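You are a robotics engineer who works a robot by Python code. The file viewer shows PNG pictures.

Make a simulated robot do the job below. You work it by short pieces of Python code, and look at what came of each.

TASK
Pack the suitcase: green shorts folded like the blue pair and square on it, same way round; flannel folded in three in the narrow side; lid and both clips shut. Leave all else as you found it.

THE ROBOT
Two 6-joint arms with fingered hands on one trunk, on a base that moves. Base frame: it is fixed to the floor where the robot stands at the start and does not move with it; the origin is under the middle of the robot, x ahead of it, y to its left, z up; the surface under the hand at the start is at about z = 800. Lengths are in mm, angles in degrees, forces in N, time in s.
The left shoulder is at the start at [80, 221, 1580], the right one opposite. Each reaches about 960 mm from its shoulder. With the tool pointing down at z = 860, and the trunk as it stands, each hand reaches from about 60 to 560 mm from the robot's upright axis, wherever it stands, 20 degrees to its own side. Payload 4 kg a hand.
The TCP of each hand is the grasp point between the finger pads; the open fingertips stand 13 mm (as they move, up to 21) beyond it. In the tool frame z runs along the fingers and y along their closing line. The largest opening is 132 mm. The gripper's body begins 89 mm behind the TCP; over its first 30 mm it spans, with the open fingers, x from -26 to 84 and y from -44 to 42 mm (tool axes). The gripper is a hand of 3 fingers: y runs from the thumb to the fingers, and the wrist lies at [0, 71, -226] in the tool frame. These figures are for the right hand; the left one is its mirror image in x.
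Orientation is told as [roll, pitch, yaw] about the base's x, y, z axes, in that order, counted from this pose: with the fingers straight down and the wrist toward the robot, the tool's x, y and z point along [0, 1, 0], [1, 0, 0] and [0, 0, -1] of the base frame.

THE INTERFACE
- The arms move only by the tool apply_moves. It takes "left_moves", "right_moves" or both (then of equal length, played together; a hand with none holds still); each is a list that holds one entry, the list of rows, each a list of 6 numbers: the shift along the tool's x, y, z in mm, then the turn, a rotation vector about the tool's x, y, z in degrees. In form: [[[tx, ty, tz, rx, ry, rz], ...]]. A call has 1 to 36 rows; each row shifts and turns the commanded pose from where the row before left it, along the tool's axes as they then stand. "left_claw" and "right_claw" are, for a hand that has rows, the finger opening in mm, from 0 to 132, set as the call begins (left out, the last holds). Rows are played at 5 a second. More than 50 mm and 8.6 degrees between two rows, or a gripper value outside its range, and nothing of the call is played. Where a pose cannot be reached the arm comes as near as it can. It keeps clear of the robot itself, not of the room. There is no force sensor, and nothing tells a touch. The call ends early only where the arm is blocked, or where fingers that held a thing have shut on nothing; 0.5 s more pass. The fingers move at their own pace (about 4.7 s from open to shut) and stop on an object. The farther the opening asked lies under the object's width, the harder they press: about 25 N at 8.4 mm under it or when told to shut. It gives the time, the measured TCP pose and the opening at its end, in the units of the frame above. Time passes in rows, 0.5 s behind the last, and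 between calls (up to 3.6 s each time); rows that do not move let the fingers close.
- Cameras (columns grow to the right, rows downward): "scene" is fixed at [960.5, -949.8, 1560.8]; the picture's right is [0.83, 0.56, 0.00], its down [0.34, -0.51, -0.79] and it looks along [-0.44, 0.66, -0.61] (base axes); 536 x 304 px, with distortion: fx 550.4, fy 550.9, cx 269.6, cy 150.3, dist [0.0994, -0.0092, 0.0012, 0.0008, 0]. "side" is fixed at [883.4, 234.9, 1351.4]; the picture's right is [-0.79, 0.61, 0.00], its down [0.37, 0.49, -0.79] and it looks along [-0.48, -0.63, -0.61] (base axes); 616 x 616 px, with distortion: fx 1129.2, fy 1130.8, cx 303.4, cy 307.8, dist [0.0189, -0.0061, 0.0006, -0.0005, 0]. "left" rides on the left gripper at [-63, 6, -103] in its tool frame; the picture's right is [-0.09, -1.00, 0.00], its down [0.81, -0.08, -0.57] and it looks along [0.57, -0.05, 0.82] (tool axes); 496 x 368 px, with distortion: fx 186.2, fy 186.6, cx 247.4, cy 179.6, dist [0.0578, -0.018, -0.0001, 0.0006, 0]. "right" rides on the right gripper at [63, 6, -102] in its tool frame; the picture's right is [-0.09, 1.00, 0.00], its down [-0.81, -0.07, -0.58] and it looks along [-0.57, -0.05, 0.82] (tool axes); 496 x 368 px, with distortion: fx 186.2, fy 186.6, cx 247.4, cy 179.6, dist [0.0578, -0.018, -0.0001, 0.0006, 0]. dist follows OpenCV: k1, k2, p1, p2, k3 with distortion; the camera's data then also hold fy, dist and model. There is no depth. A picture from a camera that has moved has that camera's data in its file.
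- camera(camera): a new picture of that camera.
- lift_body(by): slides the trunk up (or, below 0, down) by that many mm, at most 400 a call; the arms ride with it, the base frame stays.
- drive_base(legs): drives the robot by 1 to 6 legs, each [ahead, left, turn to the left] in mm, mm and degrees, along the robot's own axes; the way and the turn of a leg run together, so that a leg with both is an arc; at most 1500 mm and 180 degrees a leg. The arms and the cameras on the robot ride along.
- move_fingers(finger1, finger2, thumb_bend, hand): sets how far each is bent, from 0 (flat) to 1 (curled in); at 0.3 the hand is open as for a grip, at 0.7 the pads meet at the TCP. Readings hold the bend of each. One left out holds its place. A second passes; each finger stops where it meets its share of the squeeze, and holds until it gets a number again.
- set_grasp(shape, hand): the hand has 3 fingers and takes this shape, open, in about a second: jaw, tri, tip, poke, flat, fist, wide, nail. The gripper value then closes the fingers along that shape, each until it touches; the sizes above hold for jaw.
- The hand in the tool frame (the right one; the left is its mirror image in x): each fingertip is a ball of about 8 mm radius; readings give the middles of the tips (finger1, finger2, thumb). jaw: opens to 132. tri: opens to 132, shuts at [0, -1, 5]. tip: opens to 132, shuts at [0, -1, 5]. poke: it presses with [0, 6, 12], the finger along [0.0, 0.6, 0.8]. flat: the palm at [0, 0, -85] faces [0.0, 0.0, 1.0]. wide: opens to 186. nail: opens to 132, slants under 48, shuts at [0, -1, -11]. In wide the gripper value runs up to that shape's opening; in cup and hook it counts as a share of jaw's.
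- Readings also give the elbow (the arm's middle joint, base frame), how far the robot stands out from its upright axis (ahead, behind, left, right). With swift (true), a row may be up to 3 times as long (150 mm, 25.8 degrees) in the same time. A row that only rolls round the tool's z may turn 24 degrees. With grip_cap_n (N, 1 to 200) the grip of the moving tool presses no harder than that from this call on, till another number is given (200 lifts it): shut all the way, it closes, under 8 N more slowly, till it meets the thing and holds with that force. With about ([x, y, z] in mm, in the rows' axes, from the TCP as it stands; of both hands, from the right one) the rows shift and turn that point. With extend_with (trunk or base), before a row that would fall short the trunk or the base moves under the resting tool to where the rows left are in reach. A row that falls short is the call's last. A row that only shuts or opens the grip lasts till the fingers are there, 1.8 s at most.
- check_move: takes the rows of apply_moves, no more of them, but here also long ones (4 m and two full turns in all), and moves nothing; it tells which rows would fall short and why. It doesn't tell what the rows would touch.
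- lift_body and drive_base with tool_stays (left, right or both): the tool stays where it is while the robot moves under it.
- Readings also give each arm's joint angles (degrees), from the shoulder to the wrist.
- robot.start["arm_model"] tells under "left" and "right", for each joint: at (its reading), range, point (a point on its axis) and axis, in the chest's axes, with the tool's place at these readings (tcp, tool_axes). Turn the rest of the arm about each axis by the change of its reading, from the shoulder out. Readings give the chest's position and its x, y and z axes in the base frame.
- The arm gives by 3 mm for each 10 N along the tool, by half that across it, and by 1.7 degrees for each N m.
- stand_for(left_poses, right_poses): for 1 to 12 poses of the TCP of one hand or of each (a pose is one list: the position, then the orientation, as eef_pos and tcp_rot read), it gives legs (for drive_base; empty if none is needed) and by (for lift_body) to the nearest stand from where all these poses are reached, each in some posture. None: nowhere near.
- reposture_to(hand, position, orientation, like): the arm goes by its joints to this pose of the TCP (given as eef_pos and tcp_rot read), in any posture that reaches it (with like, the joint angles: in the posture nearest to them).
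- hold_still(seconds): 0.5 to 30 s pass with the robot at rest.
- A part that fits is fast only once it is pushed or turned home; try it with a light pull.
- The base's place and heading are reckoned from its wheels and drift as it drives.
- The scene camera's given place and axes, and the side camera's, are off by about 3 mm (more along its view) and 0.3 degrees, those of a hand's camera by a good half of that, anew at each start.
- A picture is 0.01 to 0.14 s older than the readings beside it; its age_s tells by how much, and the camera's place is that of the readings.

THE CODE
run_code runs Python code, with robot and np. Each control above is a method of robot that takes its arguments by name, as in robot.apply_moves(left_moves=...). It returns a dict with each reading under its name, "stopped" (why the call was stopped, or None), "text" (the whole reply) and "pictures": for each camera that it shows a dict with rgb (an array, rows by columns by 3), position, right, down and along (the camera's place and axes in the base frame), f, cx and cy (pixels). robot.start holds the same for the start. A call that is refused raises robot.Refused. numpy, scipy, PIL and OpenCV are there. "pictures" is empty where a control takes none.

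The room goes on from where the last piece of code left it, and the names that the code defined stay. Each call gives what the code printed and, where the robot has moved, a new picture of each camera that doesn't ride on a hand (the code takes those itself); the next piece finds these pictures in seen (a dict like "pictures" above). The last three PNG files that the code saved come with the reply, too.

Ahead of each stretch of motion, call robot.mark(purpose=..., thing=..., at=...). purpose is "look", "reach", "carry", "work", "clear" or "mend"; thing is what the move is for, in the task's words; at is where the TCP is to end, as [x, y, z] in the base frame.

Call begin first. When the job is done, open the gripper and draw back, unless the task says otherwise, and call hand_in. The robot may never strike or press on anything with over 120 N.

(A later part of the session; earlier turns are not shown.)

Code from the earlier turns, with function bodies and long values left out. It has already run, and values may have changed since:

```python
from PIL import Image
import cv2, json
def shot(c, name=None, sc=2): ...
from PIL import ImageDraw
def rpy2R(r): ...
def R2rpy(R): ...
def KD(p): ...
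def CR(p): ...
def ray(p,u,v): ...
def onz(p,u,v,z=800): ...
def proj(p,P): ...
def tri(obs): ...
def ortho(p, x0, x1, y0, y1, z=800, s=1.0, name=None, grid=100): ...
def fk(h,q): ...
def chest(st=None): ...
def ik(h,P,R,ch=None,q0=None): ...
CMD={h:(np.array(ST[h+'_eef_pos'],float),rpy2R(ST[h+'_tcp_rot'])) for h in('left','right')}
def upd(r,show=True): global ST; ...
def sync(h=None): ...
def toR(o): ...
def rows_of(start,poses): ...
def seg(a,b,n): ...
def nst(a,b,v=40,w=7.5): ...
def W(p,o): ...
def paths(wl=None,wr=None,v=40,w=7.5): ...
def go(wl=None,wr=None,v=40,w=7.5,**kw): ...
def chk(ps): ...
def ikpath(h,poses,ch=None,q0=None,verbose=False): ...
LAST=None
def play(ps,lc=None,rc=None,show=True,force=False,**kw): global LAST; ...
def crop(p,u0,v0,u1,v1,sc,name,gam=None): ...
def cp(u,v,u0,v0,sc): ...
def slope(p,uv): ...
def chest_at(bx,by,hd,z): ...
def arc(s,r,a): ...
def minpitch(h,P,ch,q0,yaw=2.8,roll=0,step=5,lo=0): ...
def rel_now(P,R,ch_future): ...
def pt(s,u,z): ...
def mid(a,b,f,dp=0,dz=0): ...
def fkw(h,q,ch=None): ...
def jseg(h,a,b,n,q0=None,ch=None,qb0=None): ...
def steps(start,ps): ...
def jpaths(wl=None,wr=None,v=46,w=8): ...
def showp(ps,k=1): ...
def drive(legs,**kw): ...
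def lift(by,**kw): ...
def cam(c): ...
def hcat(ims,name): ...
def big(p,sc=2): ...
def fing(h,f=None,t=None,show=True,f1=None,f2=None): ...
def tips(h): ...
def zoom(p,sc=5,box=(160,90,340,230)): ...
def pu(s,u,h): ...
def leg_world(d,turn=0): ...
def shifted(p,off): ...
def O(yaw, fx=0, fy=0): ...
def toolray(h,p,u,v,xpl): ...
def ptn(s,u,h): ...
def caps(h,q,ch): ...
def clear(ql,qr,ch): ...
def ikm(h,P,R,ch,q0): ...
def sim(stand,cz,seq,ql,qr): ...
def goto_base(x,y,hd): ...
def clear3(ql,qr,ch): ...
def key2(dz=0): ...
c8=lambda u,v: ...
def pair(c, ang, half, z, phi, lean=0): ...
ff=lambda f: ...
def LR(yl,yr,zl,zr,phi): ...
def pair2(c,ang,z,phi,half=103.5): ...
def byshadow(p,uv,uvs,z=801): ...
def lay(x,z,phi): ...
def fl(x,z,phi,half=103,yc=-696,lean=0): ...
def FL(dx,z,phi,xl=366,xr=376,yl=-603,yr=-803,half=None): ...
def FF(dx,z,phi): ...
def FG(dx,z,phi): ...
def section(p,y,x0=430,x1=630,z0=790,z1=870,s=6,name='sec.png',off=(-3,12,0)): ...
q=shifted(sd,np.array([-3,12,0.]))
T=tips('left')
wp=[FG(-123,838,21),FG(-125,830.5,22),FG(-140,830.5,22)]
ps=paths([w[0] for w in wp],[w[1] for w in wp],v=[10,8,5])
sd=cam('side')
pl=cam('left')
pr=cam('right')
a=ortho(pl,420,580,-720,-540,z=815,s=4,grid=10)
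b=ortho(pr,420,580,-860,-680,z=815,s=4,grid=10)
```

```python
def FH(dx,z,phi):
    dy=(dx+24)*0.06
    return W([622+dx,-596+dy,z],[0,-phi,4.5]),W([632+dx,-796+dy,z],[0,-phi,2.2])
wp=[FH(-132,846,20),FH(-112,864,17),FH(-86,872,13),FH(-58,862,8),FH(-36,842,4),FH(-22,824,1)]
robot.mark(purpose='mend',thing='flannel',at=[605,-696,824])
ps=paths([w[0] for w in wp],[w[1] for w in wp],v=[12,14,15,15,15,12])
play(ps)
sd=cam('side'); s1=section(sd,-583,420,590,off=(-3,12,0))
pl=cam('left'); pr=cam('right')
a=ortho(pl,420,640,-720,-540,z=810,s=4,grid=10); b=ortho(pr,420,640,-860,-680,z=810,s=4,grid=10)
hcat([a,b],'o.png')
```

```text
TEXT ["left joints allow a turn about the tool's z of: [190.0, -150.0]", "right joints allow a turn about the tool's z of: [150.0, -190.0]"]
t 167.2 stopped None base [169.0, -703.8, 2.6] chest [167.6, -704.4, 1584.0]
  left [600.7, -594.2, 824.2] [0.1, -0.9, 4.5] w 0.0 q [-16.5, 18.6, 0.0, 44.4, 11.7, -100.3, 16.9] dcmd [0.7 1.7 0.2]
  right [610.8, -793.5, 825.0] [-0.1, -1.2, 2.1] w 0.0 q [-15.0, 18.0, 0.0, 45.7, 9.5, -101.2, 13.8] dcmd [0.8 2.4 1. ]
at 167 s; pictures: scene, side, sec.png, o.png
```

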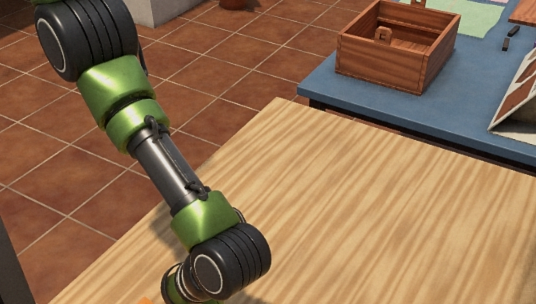

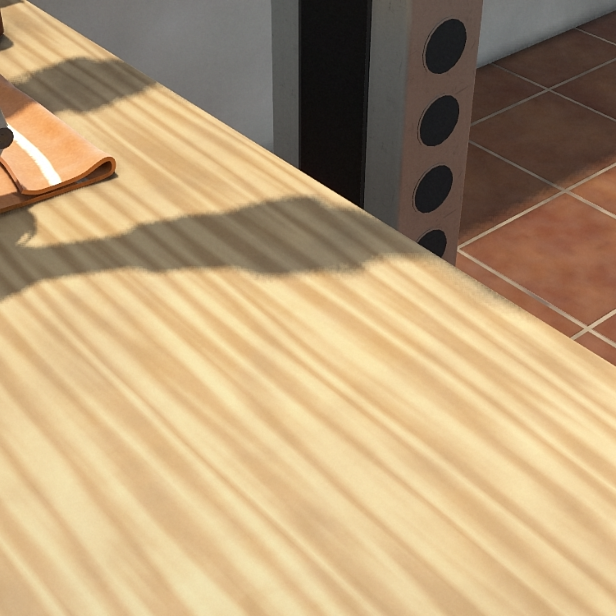

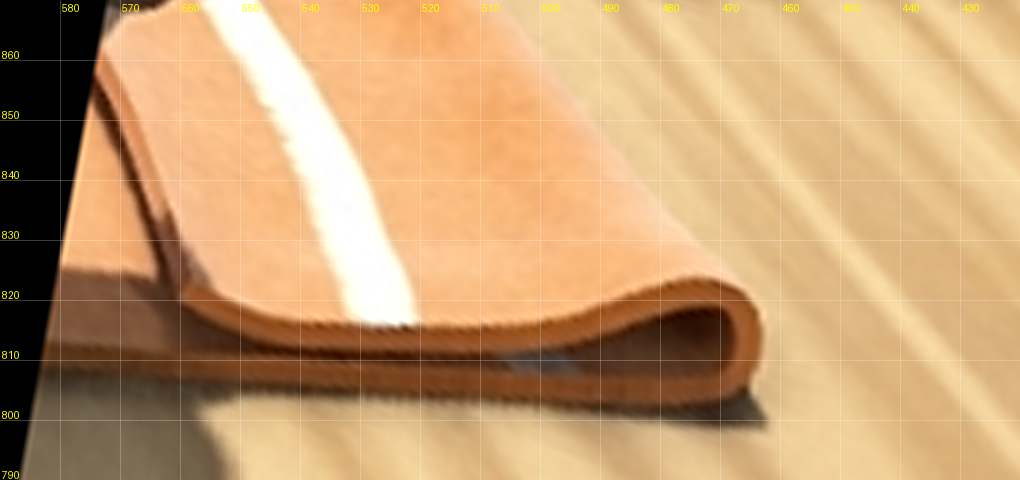

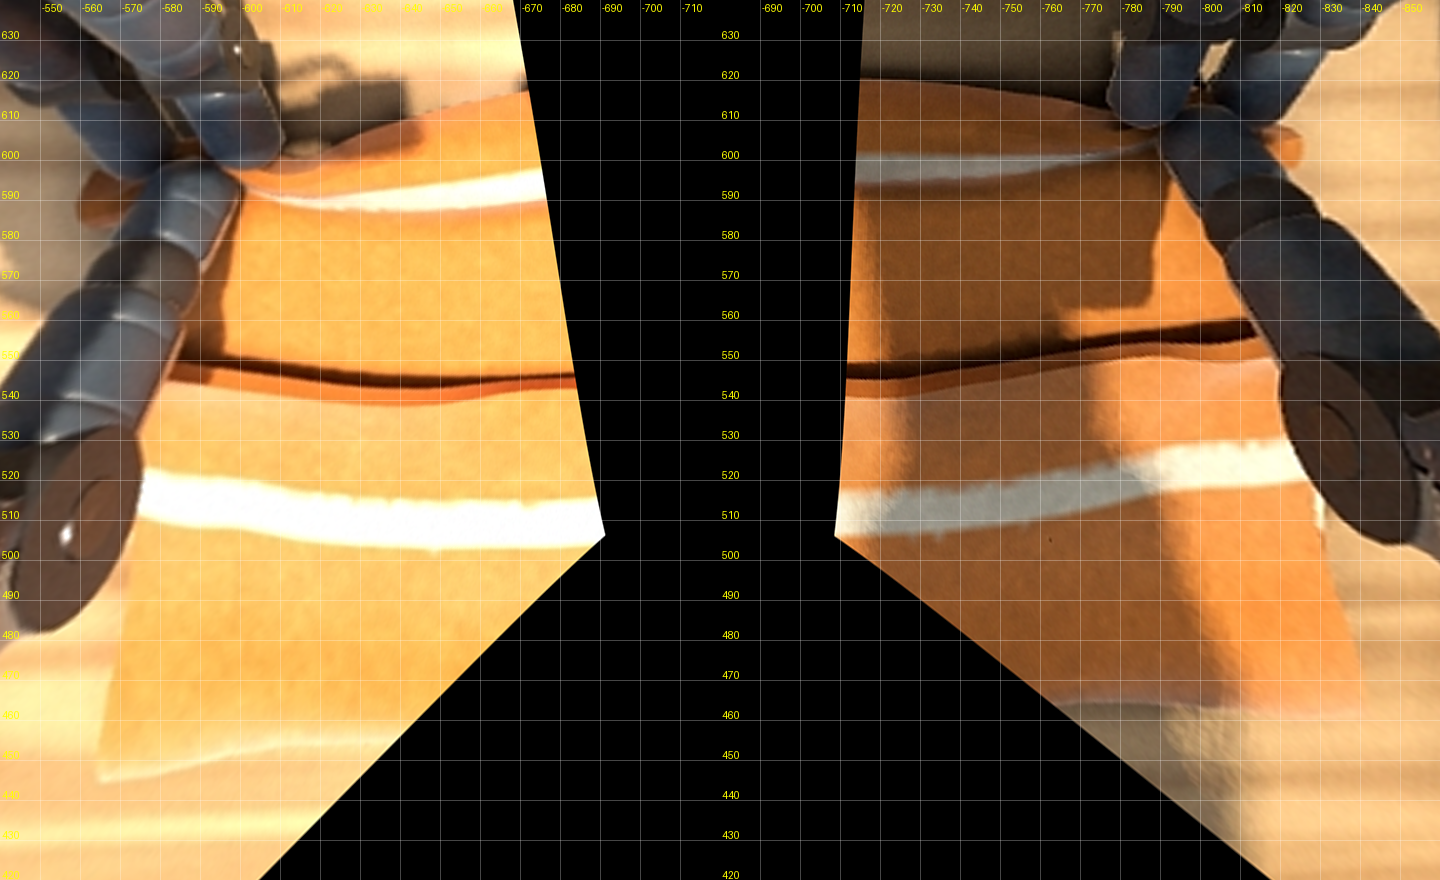

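```python
wp=[FH(-22,827,1),FH(-30,838,1),FH(-66,838,-1),FH(-73,828,-3),FH(-73,819,-4.2)]
ps=paths([w[0] for w in wp],[w[1] for w in wp],v=[1,6,14,10,5])
for h in ps: print(ikpath(h,ps[h])[0][:,5].min(), len(ps[h]))
robot.mark(purpose='mend',thing='flannel',at=[554,-699,819])
play(ps,lc=42,rc=42)
for h in ('left','right'): tips(h)
sd=cam('side'); s1=section(sd,-583,420,590,off=(-3,12,0))
pl=cam('left'); pr=cam('right')
a=ortho(pl,420,640,-720,-540,z=808,s=4,grid=10); b=ortho(pr,420,640,-860,-680,z=808,s=4,grid=10)
hcat([a,b],'o.png')
```

```text
-107.2262124984279 13
-108.32578191016276 13
TEXT ["left joints allow a turn about the tool's z of: [200.0, -150.0]", "right joints allow a turn about the tool's z of: [150.0, -190.0]"]
t 170.4 stopped None base [169.0, -703.8, 2.6] chest [167.2, -704.3, 1584.1]
  left [549.4, -597.2, 819.7] [-0.1, 4.0, 4.5] w 42.9 q [-17.7, 13.5, 0.0, 49.8, 14.2, -105.0, 18.3] dcmd [0.4 1.7 0.7]
  right [560.0, -797.0, 819.7] [0.1, 4.0, 2.1] w 42.9 q [-15.8, 13.2, 0.0, 50.2, 11.5, -105.9, 14.8] dcmd [1.  1.9 0.7]
left t 170.4 bend [0.57, 0.57, 0.57] w 42.9 tool [[-12.5, 28.7, 6.2], [11.6, 29.4, 5.4], [-0.1, -29.8, 3.9]] world [[578.5, -607.5, 811.5], [577.4, -583.4, 812.2], [519.5, -599.7, 817.9]] dcmd [0.4 1.7 0.7]
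right t 170.4 bend [0.58, 0.57, 0.57] w 42.9 tool [[12.5, 28.3, 4.7], [-12.0, 29.3, 5.1], [-0.4, -31.6, 3.3]] world [[587.4, -783.5, 813.1], [589.3, -807.9, 812.5], [528.3, -798.6, 818.6]] dcmd [1.  1.9 0.7]
at 170 s; pictures: scene, side, sec.png, o.png
```

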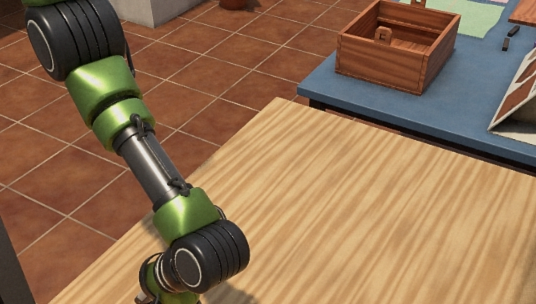

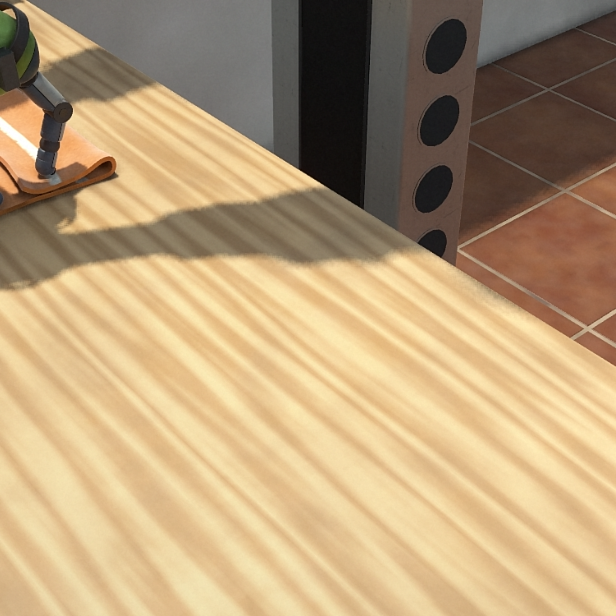

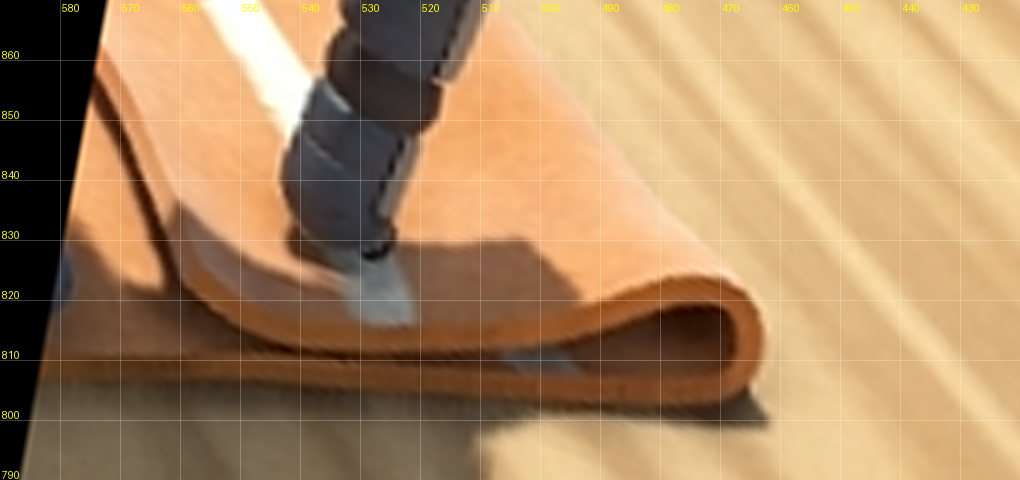

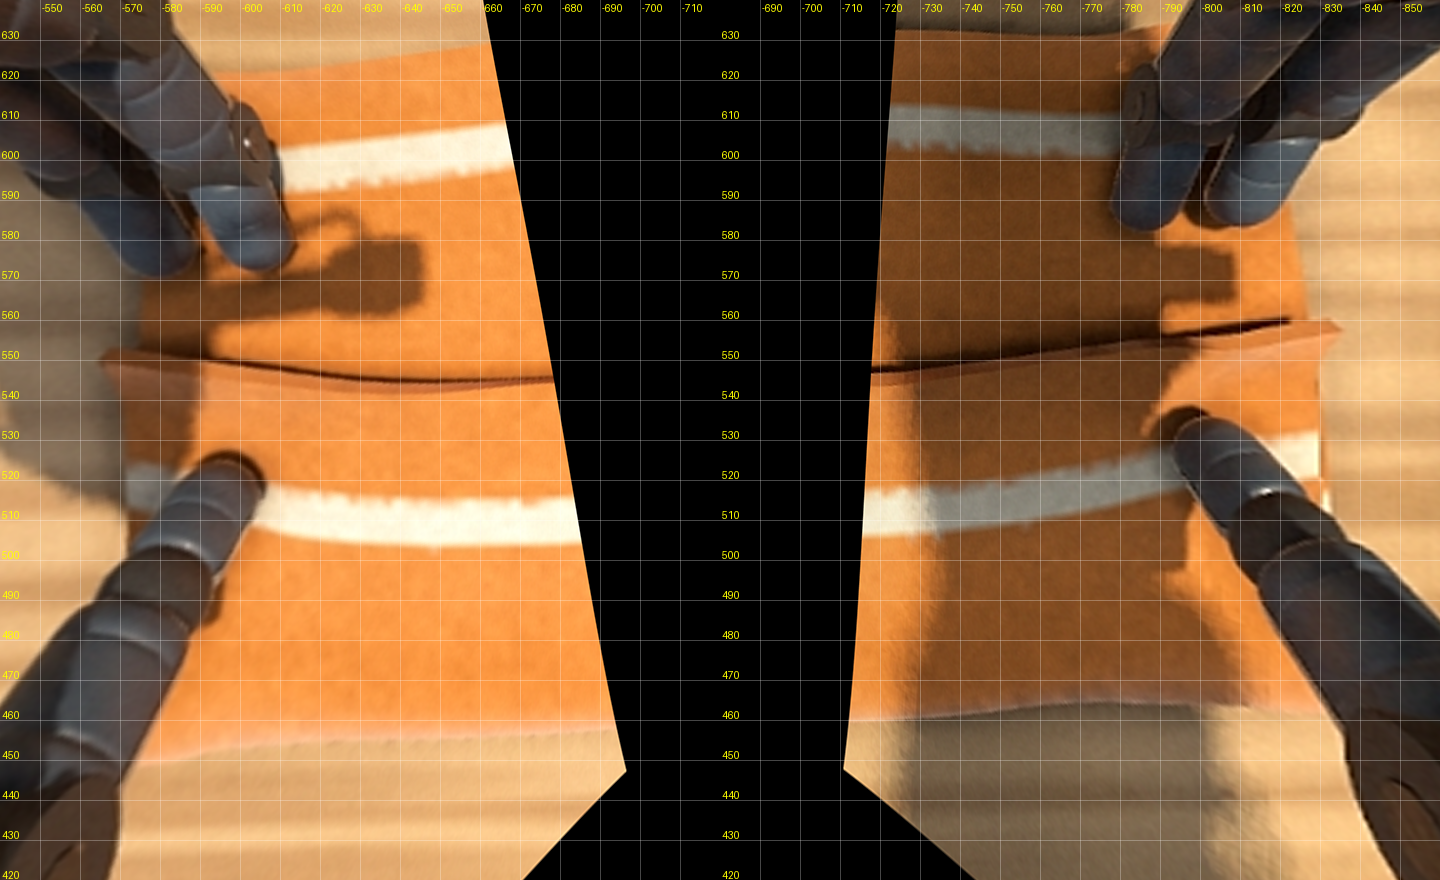

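```python
B=FH(-84,819,-3.2)
ps={'left':seg(CMD['left'],B[0],4)+[B[0]],'right':seg(CMD['right'],B[1],4)+[B[1]]}
play(ps,lc=64,rc=64)
for h in ('left','right'): tips(h)
sd=cam('side'); s1=section(sd,-583,420,590,off=(-3,12,0))
pl=cam('left'); pr=cam('right')
a=ortho(pl,420,640,-720,-540,z=808,s=4,grid=10); b=ortho(pr,420,640,-860,-680,z=808,s=4,grid=10)
hcat([a,b],'o.png')
```

```text
TEXT ["left joints allow a turn about the tool's z of: [200.0, -150.0]", "right joints allow a turn about the tool's z of: [150.0, -190.0]"]
t 172.8 stopped None base [169.0, -703.8, 2.6] chest [167.0, -704.5, 1584.1]
  left [538.7, -598.0, 819.1] [-0.3, 3.1, 4.4] w 30.4 q [-18.2, 10.7, 0.0, 53.8, 14.5, -105.2, 18.8] dcmd [0.7 1.6 0.1]
  right [549.1, -797.6, 819.7] [-0.1, 3.3, 2.1] w 44.8 q [-16.4, 10.5, 0.0, 54.1, 11.6, -106.3, 15.6] dcmd [1.1 2.  0.7]
left t 172.8 bend [0.61, 0.61, 0.6] w 30.4 tool [[-12.7, 23.0, 4.9], [12.2, 21.3, 4.8], [0.0, -24.5, 4.1]] world [[562.3, -608.9, 813.0], [558.7, -584.2, 813.1], [514.1, -599.9, 816.3]] dcmd [0.7 1.6 0.1]
right t 172.8 bend [0.56, 0.54, 0.58] w 44.8 tool [[11.6, 31.5, 4.4], [-12.0, 33.4, 5.2], [0.1, -29.7, 3.8]] world [[579.8, -784.9, 813.5], [582.6, -808.4, 812.6], [519.2, -798.6, 817.6]] dcmd [1.1 2.  0.7]
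at 173 s; pictures: scene, side, sec.png, o.png
```

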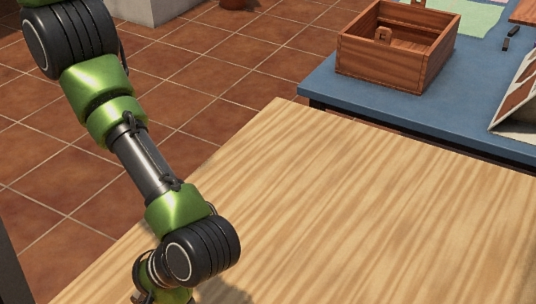

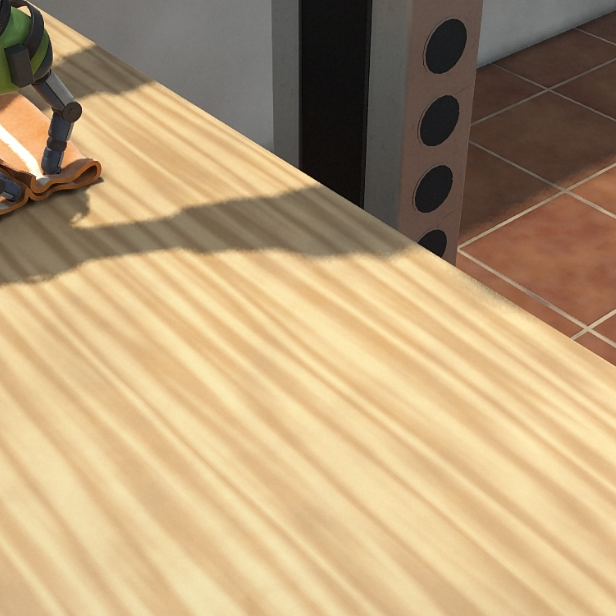

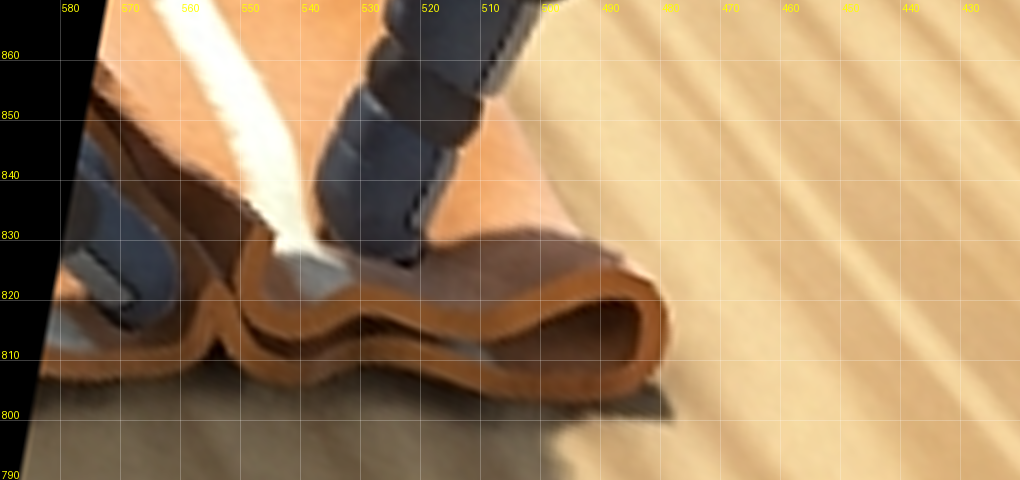

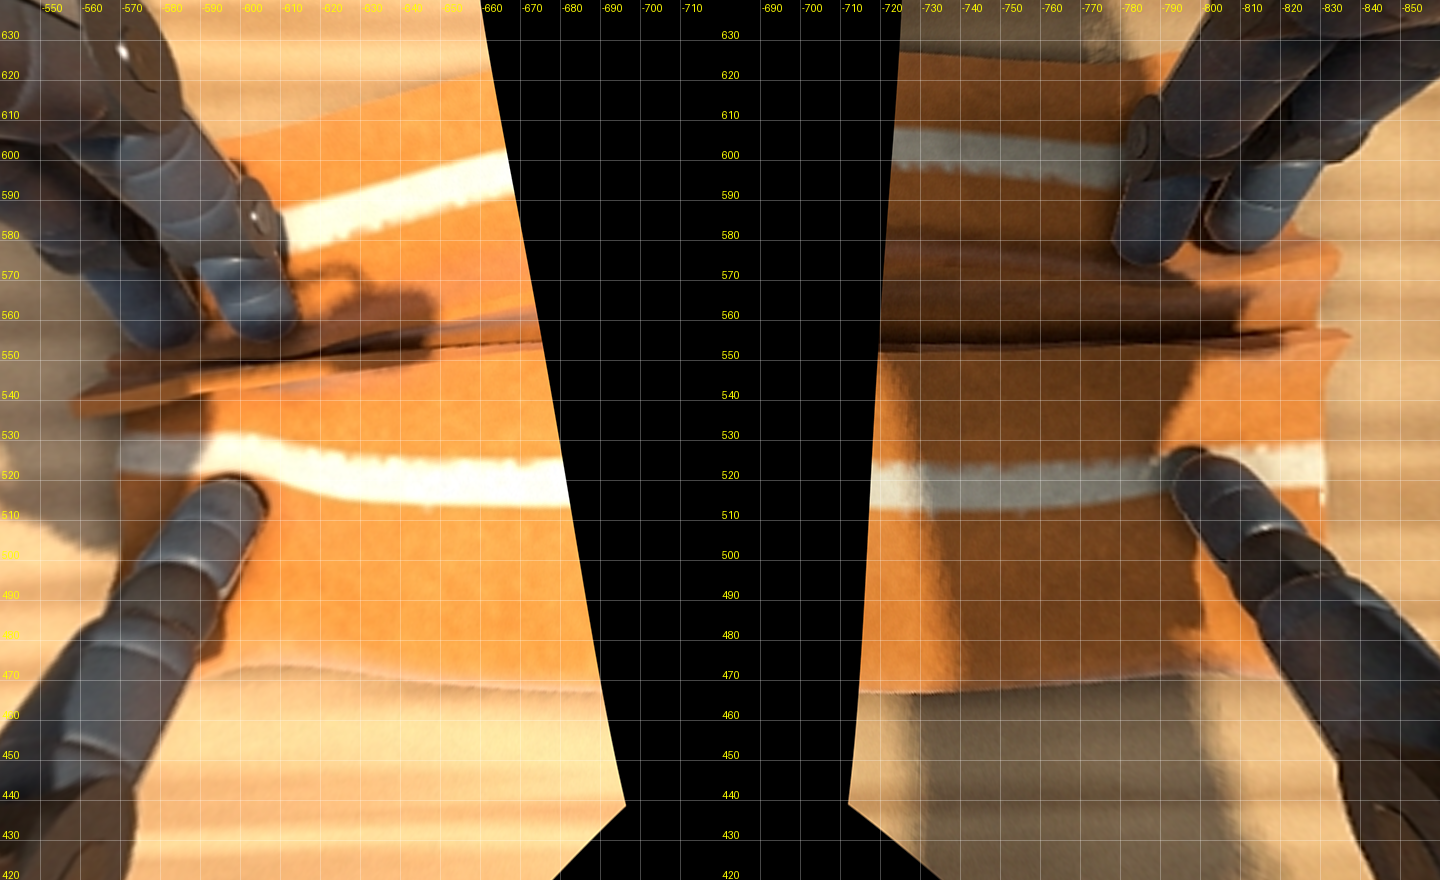

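```python
print(LAST['text'])
r=robot.camera(camera='left'); print(r['text'])
sd=cam('side'); s1=section(sd,-583,420,590,off=(-3,12,0))
pl=cam('left'); pr=cam('right')
hcat([big(pl,2),big(pr,2)],'both.png')
```

```text
t: 172.8
left_eef_pos: [538.7, -598.0, 819.1]
left_tcp_rot: [-0.3, 3.1, 4.4]
left_gripper_width: 30.4
left_shape: jaw
left_bend: [0.61, 0.61, 0.6]
left_fingertips: [[-12.7, 23.0, 4.9], [12.2, 21.3, 4.8], [0.0, -24.5, 4.1]]
left_joint angles: [-18.2, 10.7, 0.0, 53.8, 14.5, -105.2, 18.8]
left_elbow: [338.0, -510.0, 1223.0]
right_eef_pos: [549.1, -797.6, 819.7]
right_tcp_rot: [-0.1, 3.3, 2.1]
right_gripper_width: 44.8
right_shape: jaw
right_bend: [0.56, 0.54, 0.58]
right_fingertips: [[11.6, 31.5, 4.4], [-12.0, 33.4, 5.2], [0.1, -29.7, 3.8]]
right_joint angles: [-16.4, 10.5, 0.0, 54.1, 11.6, -106.3, 15.6]
right_elbow: [353.0, -888.0, 1222.0]
left joints allow a turn about the tool's z of: [200.0, -150.0]
right joints allow a turn about the tool's z of: [150.0, -190.0]
trunk travel left (down, up): [-837.0, 3.0]
robot x, y, heading: [169.0, -703.8, 2.6]
stands out: [530.0, 290.0, 310.0, 310.0]
chest position: [167.0, -704.5, 1584.1]
chest axes: [[0.9992, 0.0396, -0.0019], [-0.0396, 0.9992, 0.0001], [0.0019, 0.0, 1.0]]
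taken
at 173 s; pictures: sec.png, both.png
```

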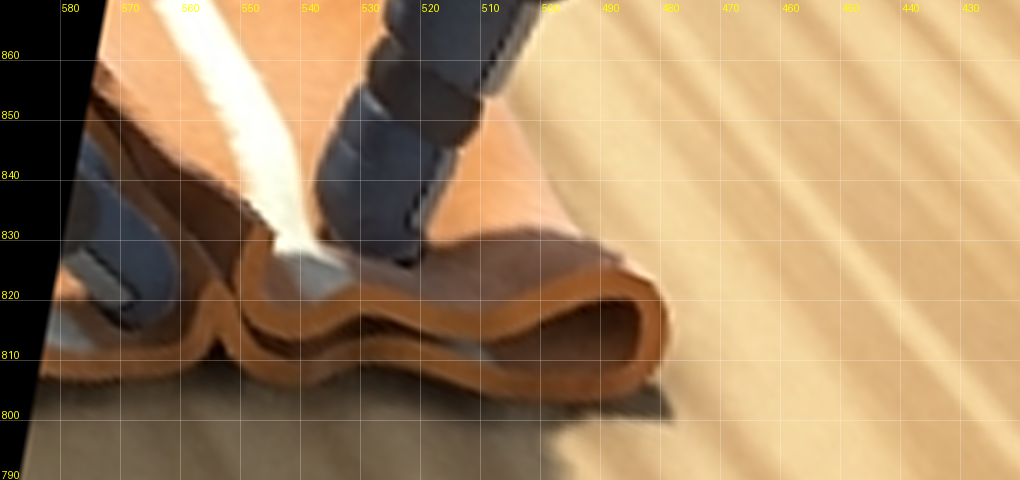

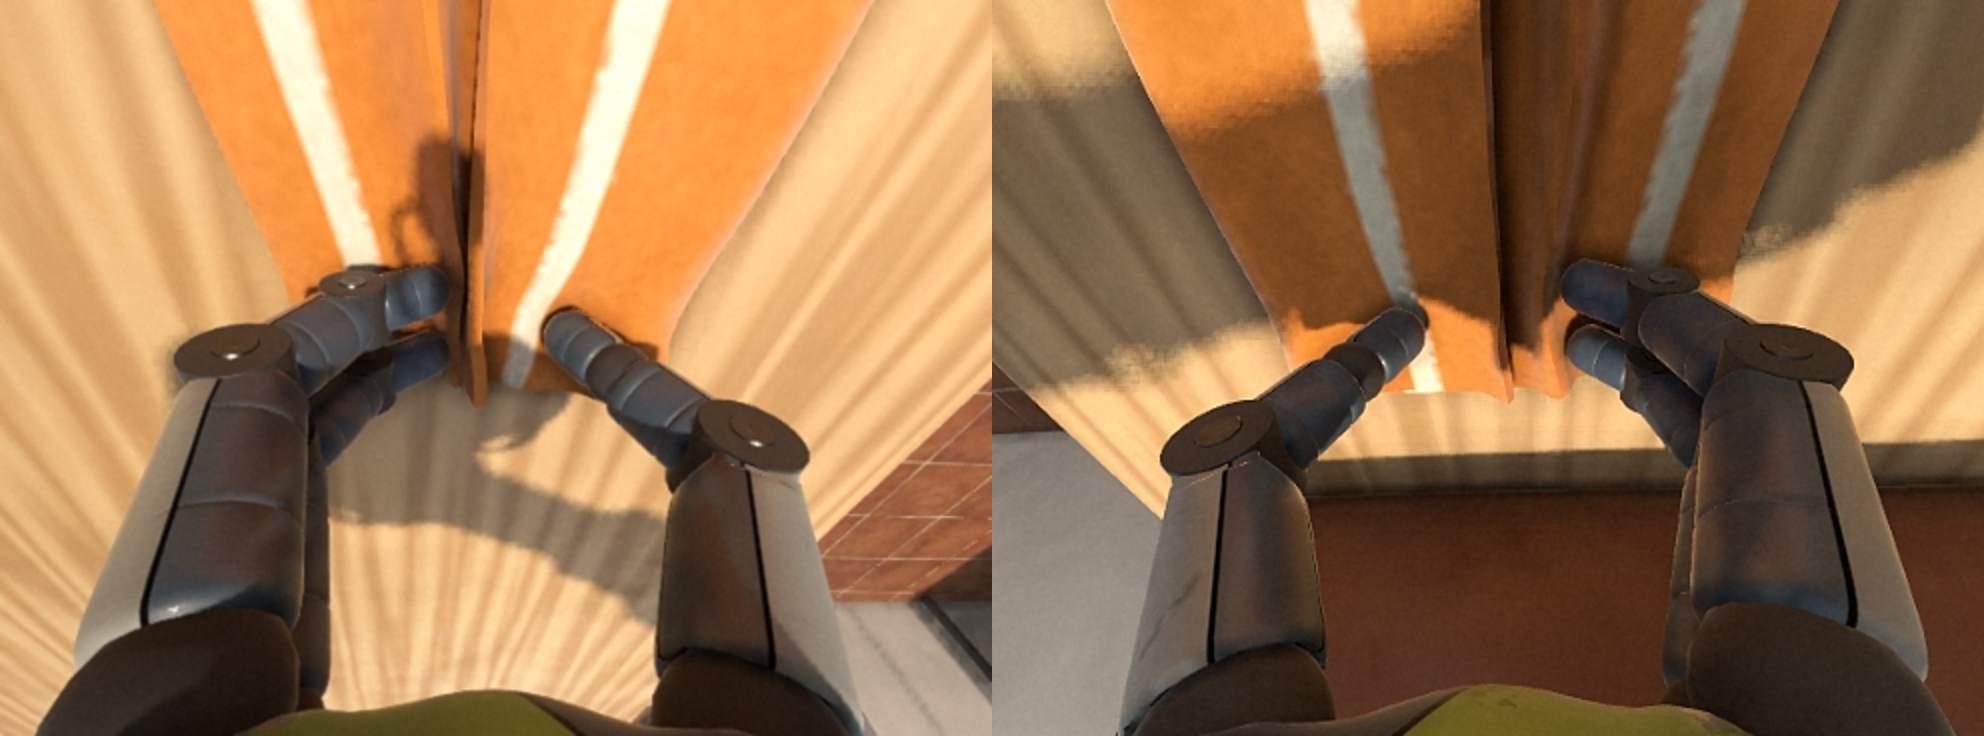

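```python
robot.mark(purpose='mend',thing='flannel',at=[552,-699,838])
wp=[FH(-83,827,-1),FH(-78,838,2)]
ps=paths([w[0] for w in wp],[w[1] for w in wp],v=[5,6])
play(ps,lc=32,rc=32)
def look2(z=808,x0=420,x1=640):
    global sd,pl,pr
    sd=cam('side'); section(sd,-583,420,590,off=(-3,12,0))
    pl=cam('left'); pr=cam('right')
    a=ortho(pl,x0,x1,-720,-540,z=z,s=4,grid=10); b=ortho(pr,x0,x1,-860,-680,z=z,s=4,grid=10)
    hcat([a,b],'o.png')
for h in ('left','right'): tips(h)
look2(810)
```

```text
TEXT ["left joints allow a turn about the tool's z of: [200.0, -150.0]", "right joints allow a turn about the tool's z of: [150.0, -190.0]", 'stopped in row 4 (right hand): the held thing left the tool; the commanded pose is now the measured one']
t 174.0 stopped stopped in row 4 (right hand): the held thing left the tool; the commanded pose is now the measured one base [169.0, -703.8, 2.6] chest [166.9, -704.5, 1584.0]
  left [541.1, -597.5, 831.0] [0.1, -0.1, 4.4] w 31.7 q [-18.9, 7.3, 0.0, 61.4, 13.8, -106.2, 20.4] dcmd [-2.9  1.7 -7. ]
  right [552.5, -798.1, 832.4] [-0.2, -0.4, 2.1] w 33.8 q [-16.9, 6.8, 0.0, 62.4, 11.1, -107.2, 16.7] dcmd [-1.5  1.1 -5.6]
Traceback (most recent call last):
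  File "code82", line 5, in <module>
    play(ps,lc=32,rc=32)
    ~~~~^^^^^^^^^^^^^^^^
  File "code5", line 23, in play
    upd(r,True); raise RuntimeError('stopped or short')
                 ^^^^^^^^^^^^^^^^^^^^^^^^^^^^^^^^^^^^^^
RuntimeError: stopped or short
at 174 s; pictures: scene, side
```

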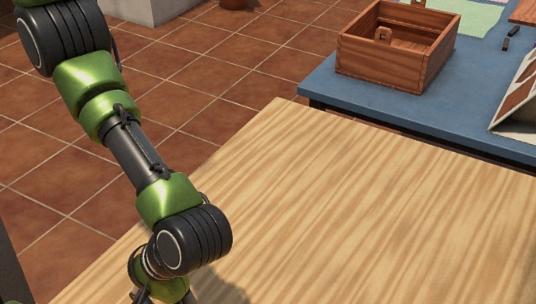

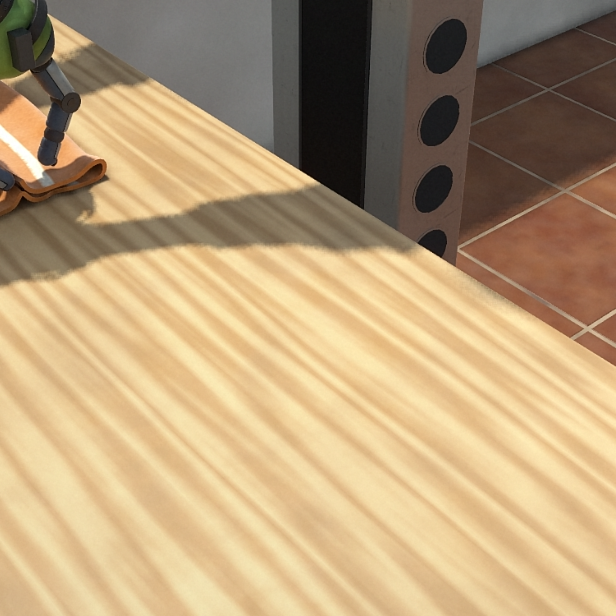

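```python
sync()
def look2(z=808,x0=420,x1=640):
    global sd,pl,pr
    sd=cam('side'); section(sd,-583,420,590,off=(-3,12,0))
    pl=cam('left'); pr=cam('right')
    a=ortho(pl,x0,x1,-720,-540,z=z,s=4,grid=10); b=ortho(pr,x0,x1,-860,-680,z=z,s=4,grid=10)
    hcat([a,b],'o.png'); hcat([big(pl,2),big(pr,2)],'both.png')
for h in ('left','right'): tips(h)
look2(810)
```

```text
left t 174.0 bend [0.6, 0.6, 0.6] w 31.7 tool [[-11.6, 23.6, 5.0], [12.3, 23.5, 4.7], [0.0, -24.5, 4.1]] world [[565.5, -607.2, 826.0], [563.6, -583.4, 826.4], [516.7, -599.4, 826.9]] dcmd [0. 0. 0.]
right t 174.0 bend [0.6, 0.6, 0.59] w 33.8 tool [[12.1, 24.8, 5.0], [-11.4, 23.5, 5.2], [0.0, -27.2, 4.5]] world [[576.9, -785.1, 827.5], [576.4, -808.6, 827.4], [525.4, -799.1, 827.7]] dcmd [0. 0. 0.]
at 174 s; pictures: sec.png, o.png, both.png
```

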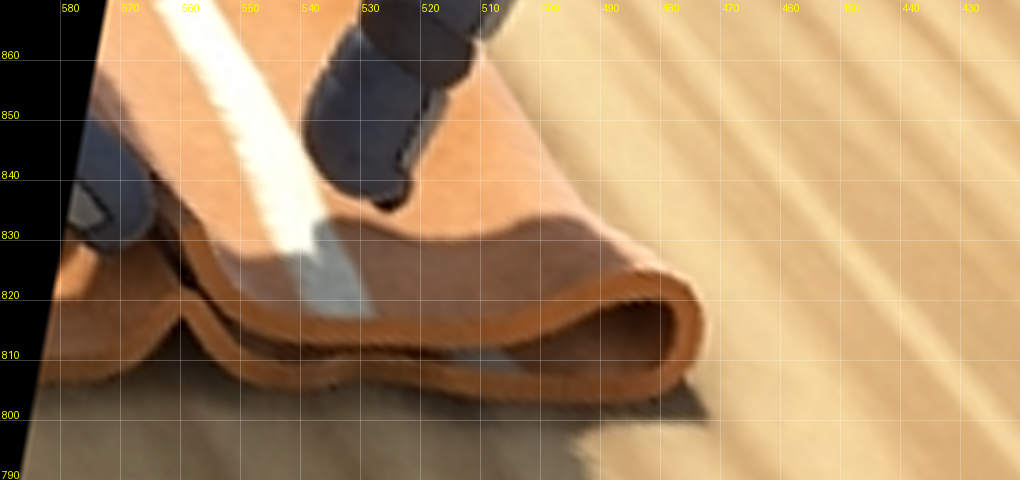

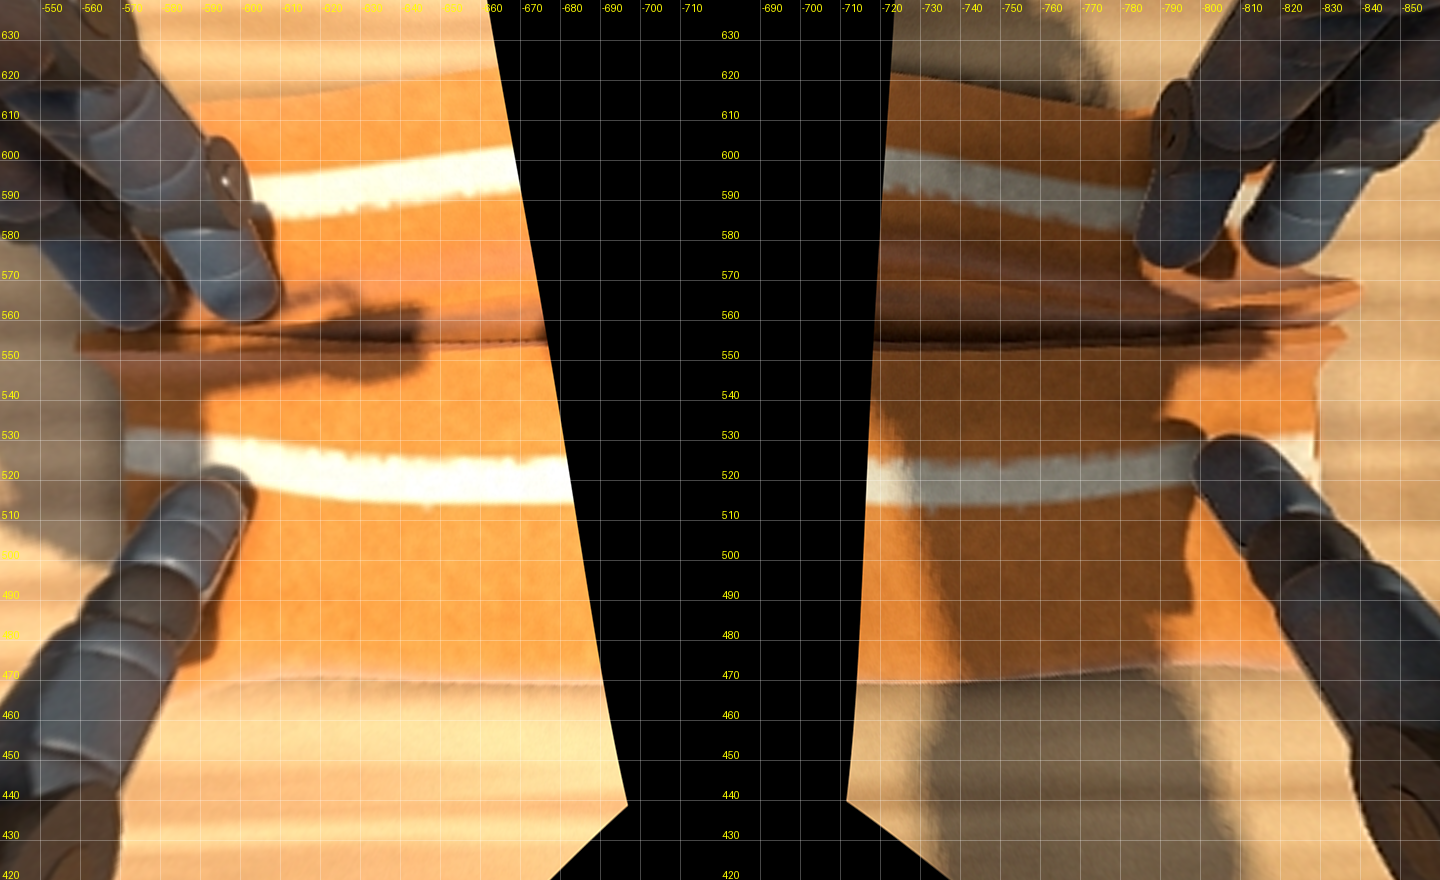

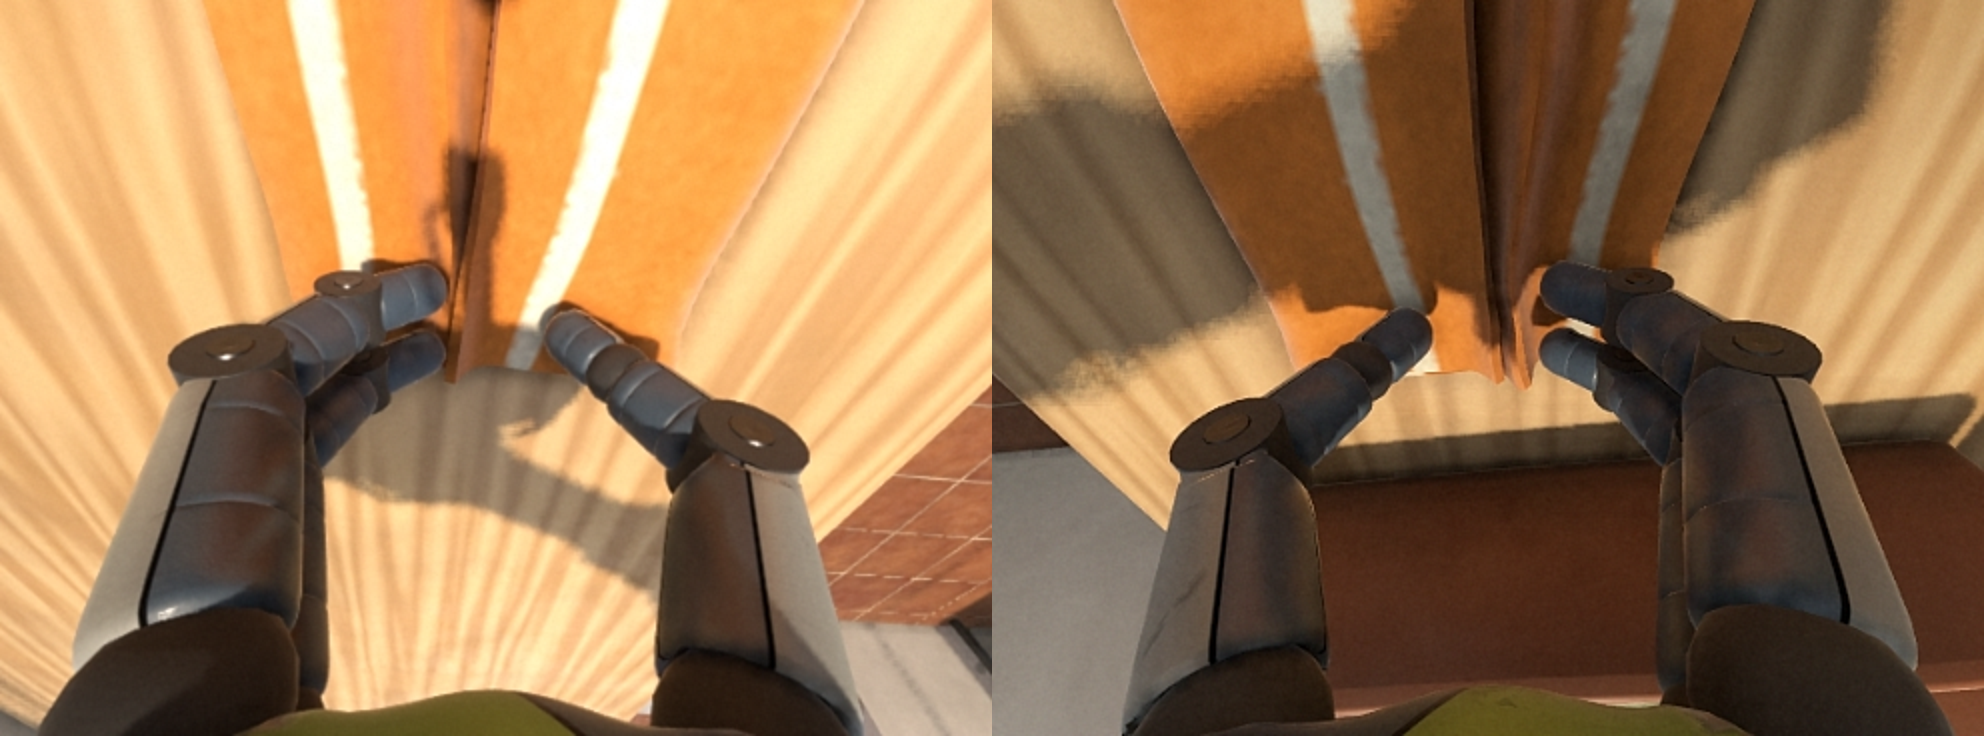

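```python
def P2(xl,xr,z,phi,yl=-597,yr=-797): return W([xl,yl,z],[0,-phi,4.0]),W([xr,yr,z],[0,-phi,2.2])
wp=[P2(548,558,845,3),P2(600,602,842,5,-595,-795),P2(609,610,830,6,-594,-794),P2(609,610,819,6,-594,-794),P2(631,642,819,6,-593,-793),P2(628,639,830,6,-593,-793),P2(590,600,846,6,-595,-795)]
ps=paths([w[0] for w in wp],[w[1] for w in wp],v=[14,24,14,6,7,8,20])
robot.mark(purpose='mend',thing='flannel',at=[595,-695,846])
play(ps)
look2(810,430,660)
```

```text
TEXT ["left joints allow a turn about the tool's z of: [190.0, -150.0]", "right joints allow a turn about the tool's z of: [150.0, -190.0]"]
t 179.0 stopped None base [169.0, -703.8, 2.6] chest [166.9, -704.5, 1584.0]
  left [589.9, -594.5, 846.7] [0.0, -5.9, 3.9] w 31.7 q [-17.7, 9.8, 0.0, 62.2, 11.0, -104.2, 19.0] dcmd [-0.1  0.5  0.7]
  right [599.6, -795.0, 846.0] [-0.1, -5.8, 2.1] w 32.5 q [-15.9, 9.6, 0.0, 62.4, 9.2, -104.8, 15.9] dcmd [-0.4  0.   0. ]
at 179 s; pictures: scene, side, sec.png, o.png, both.png
```

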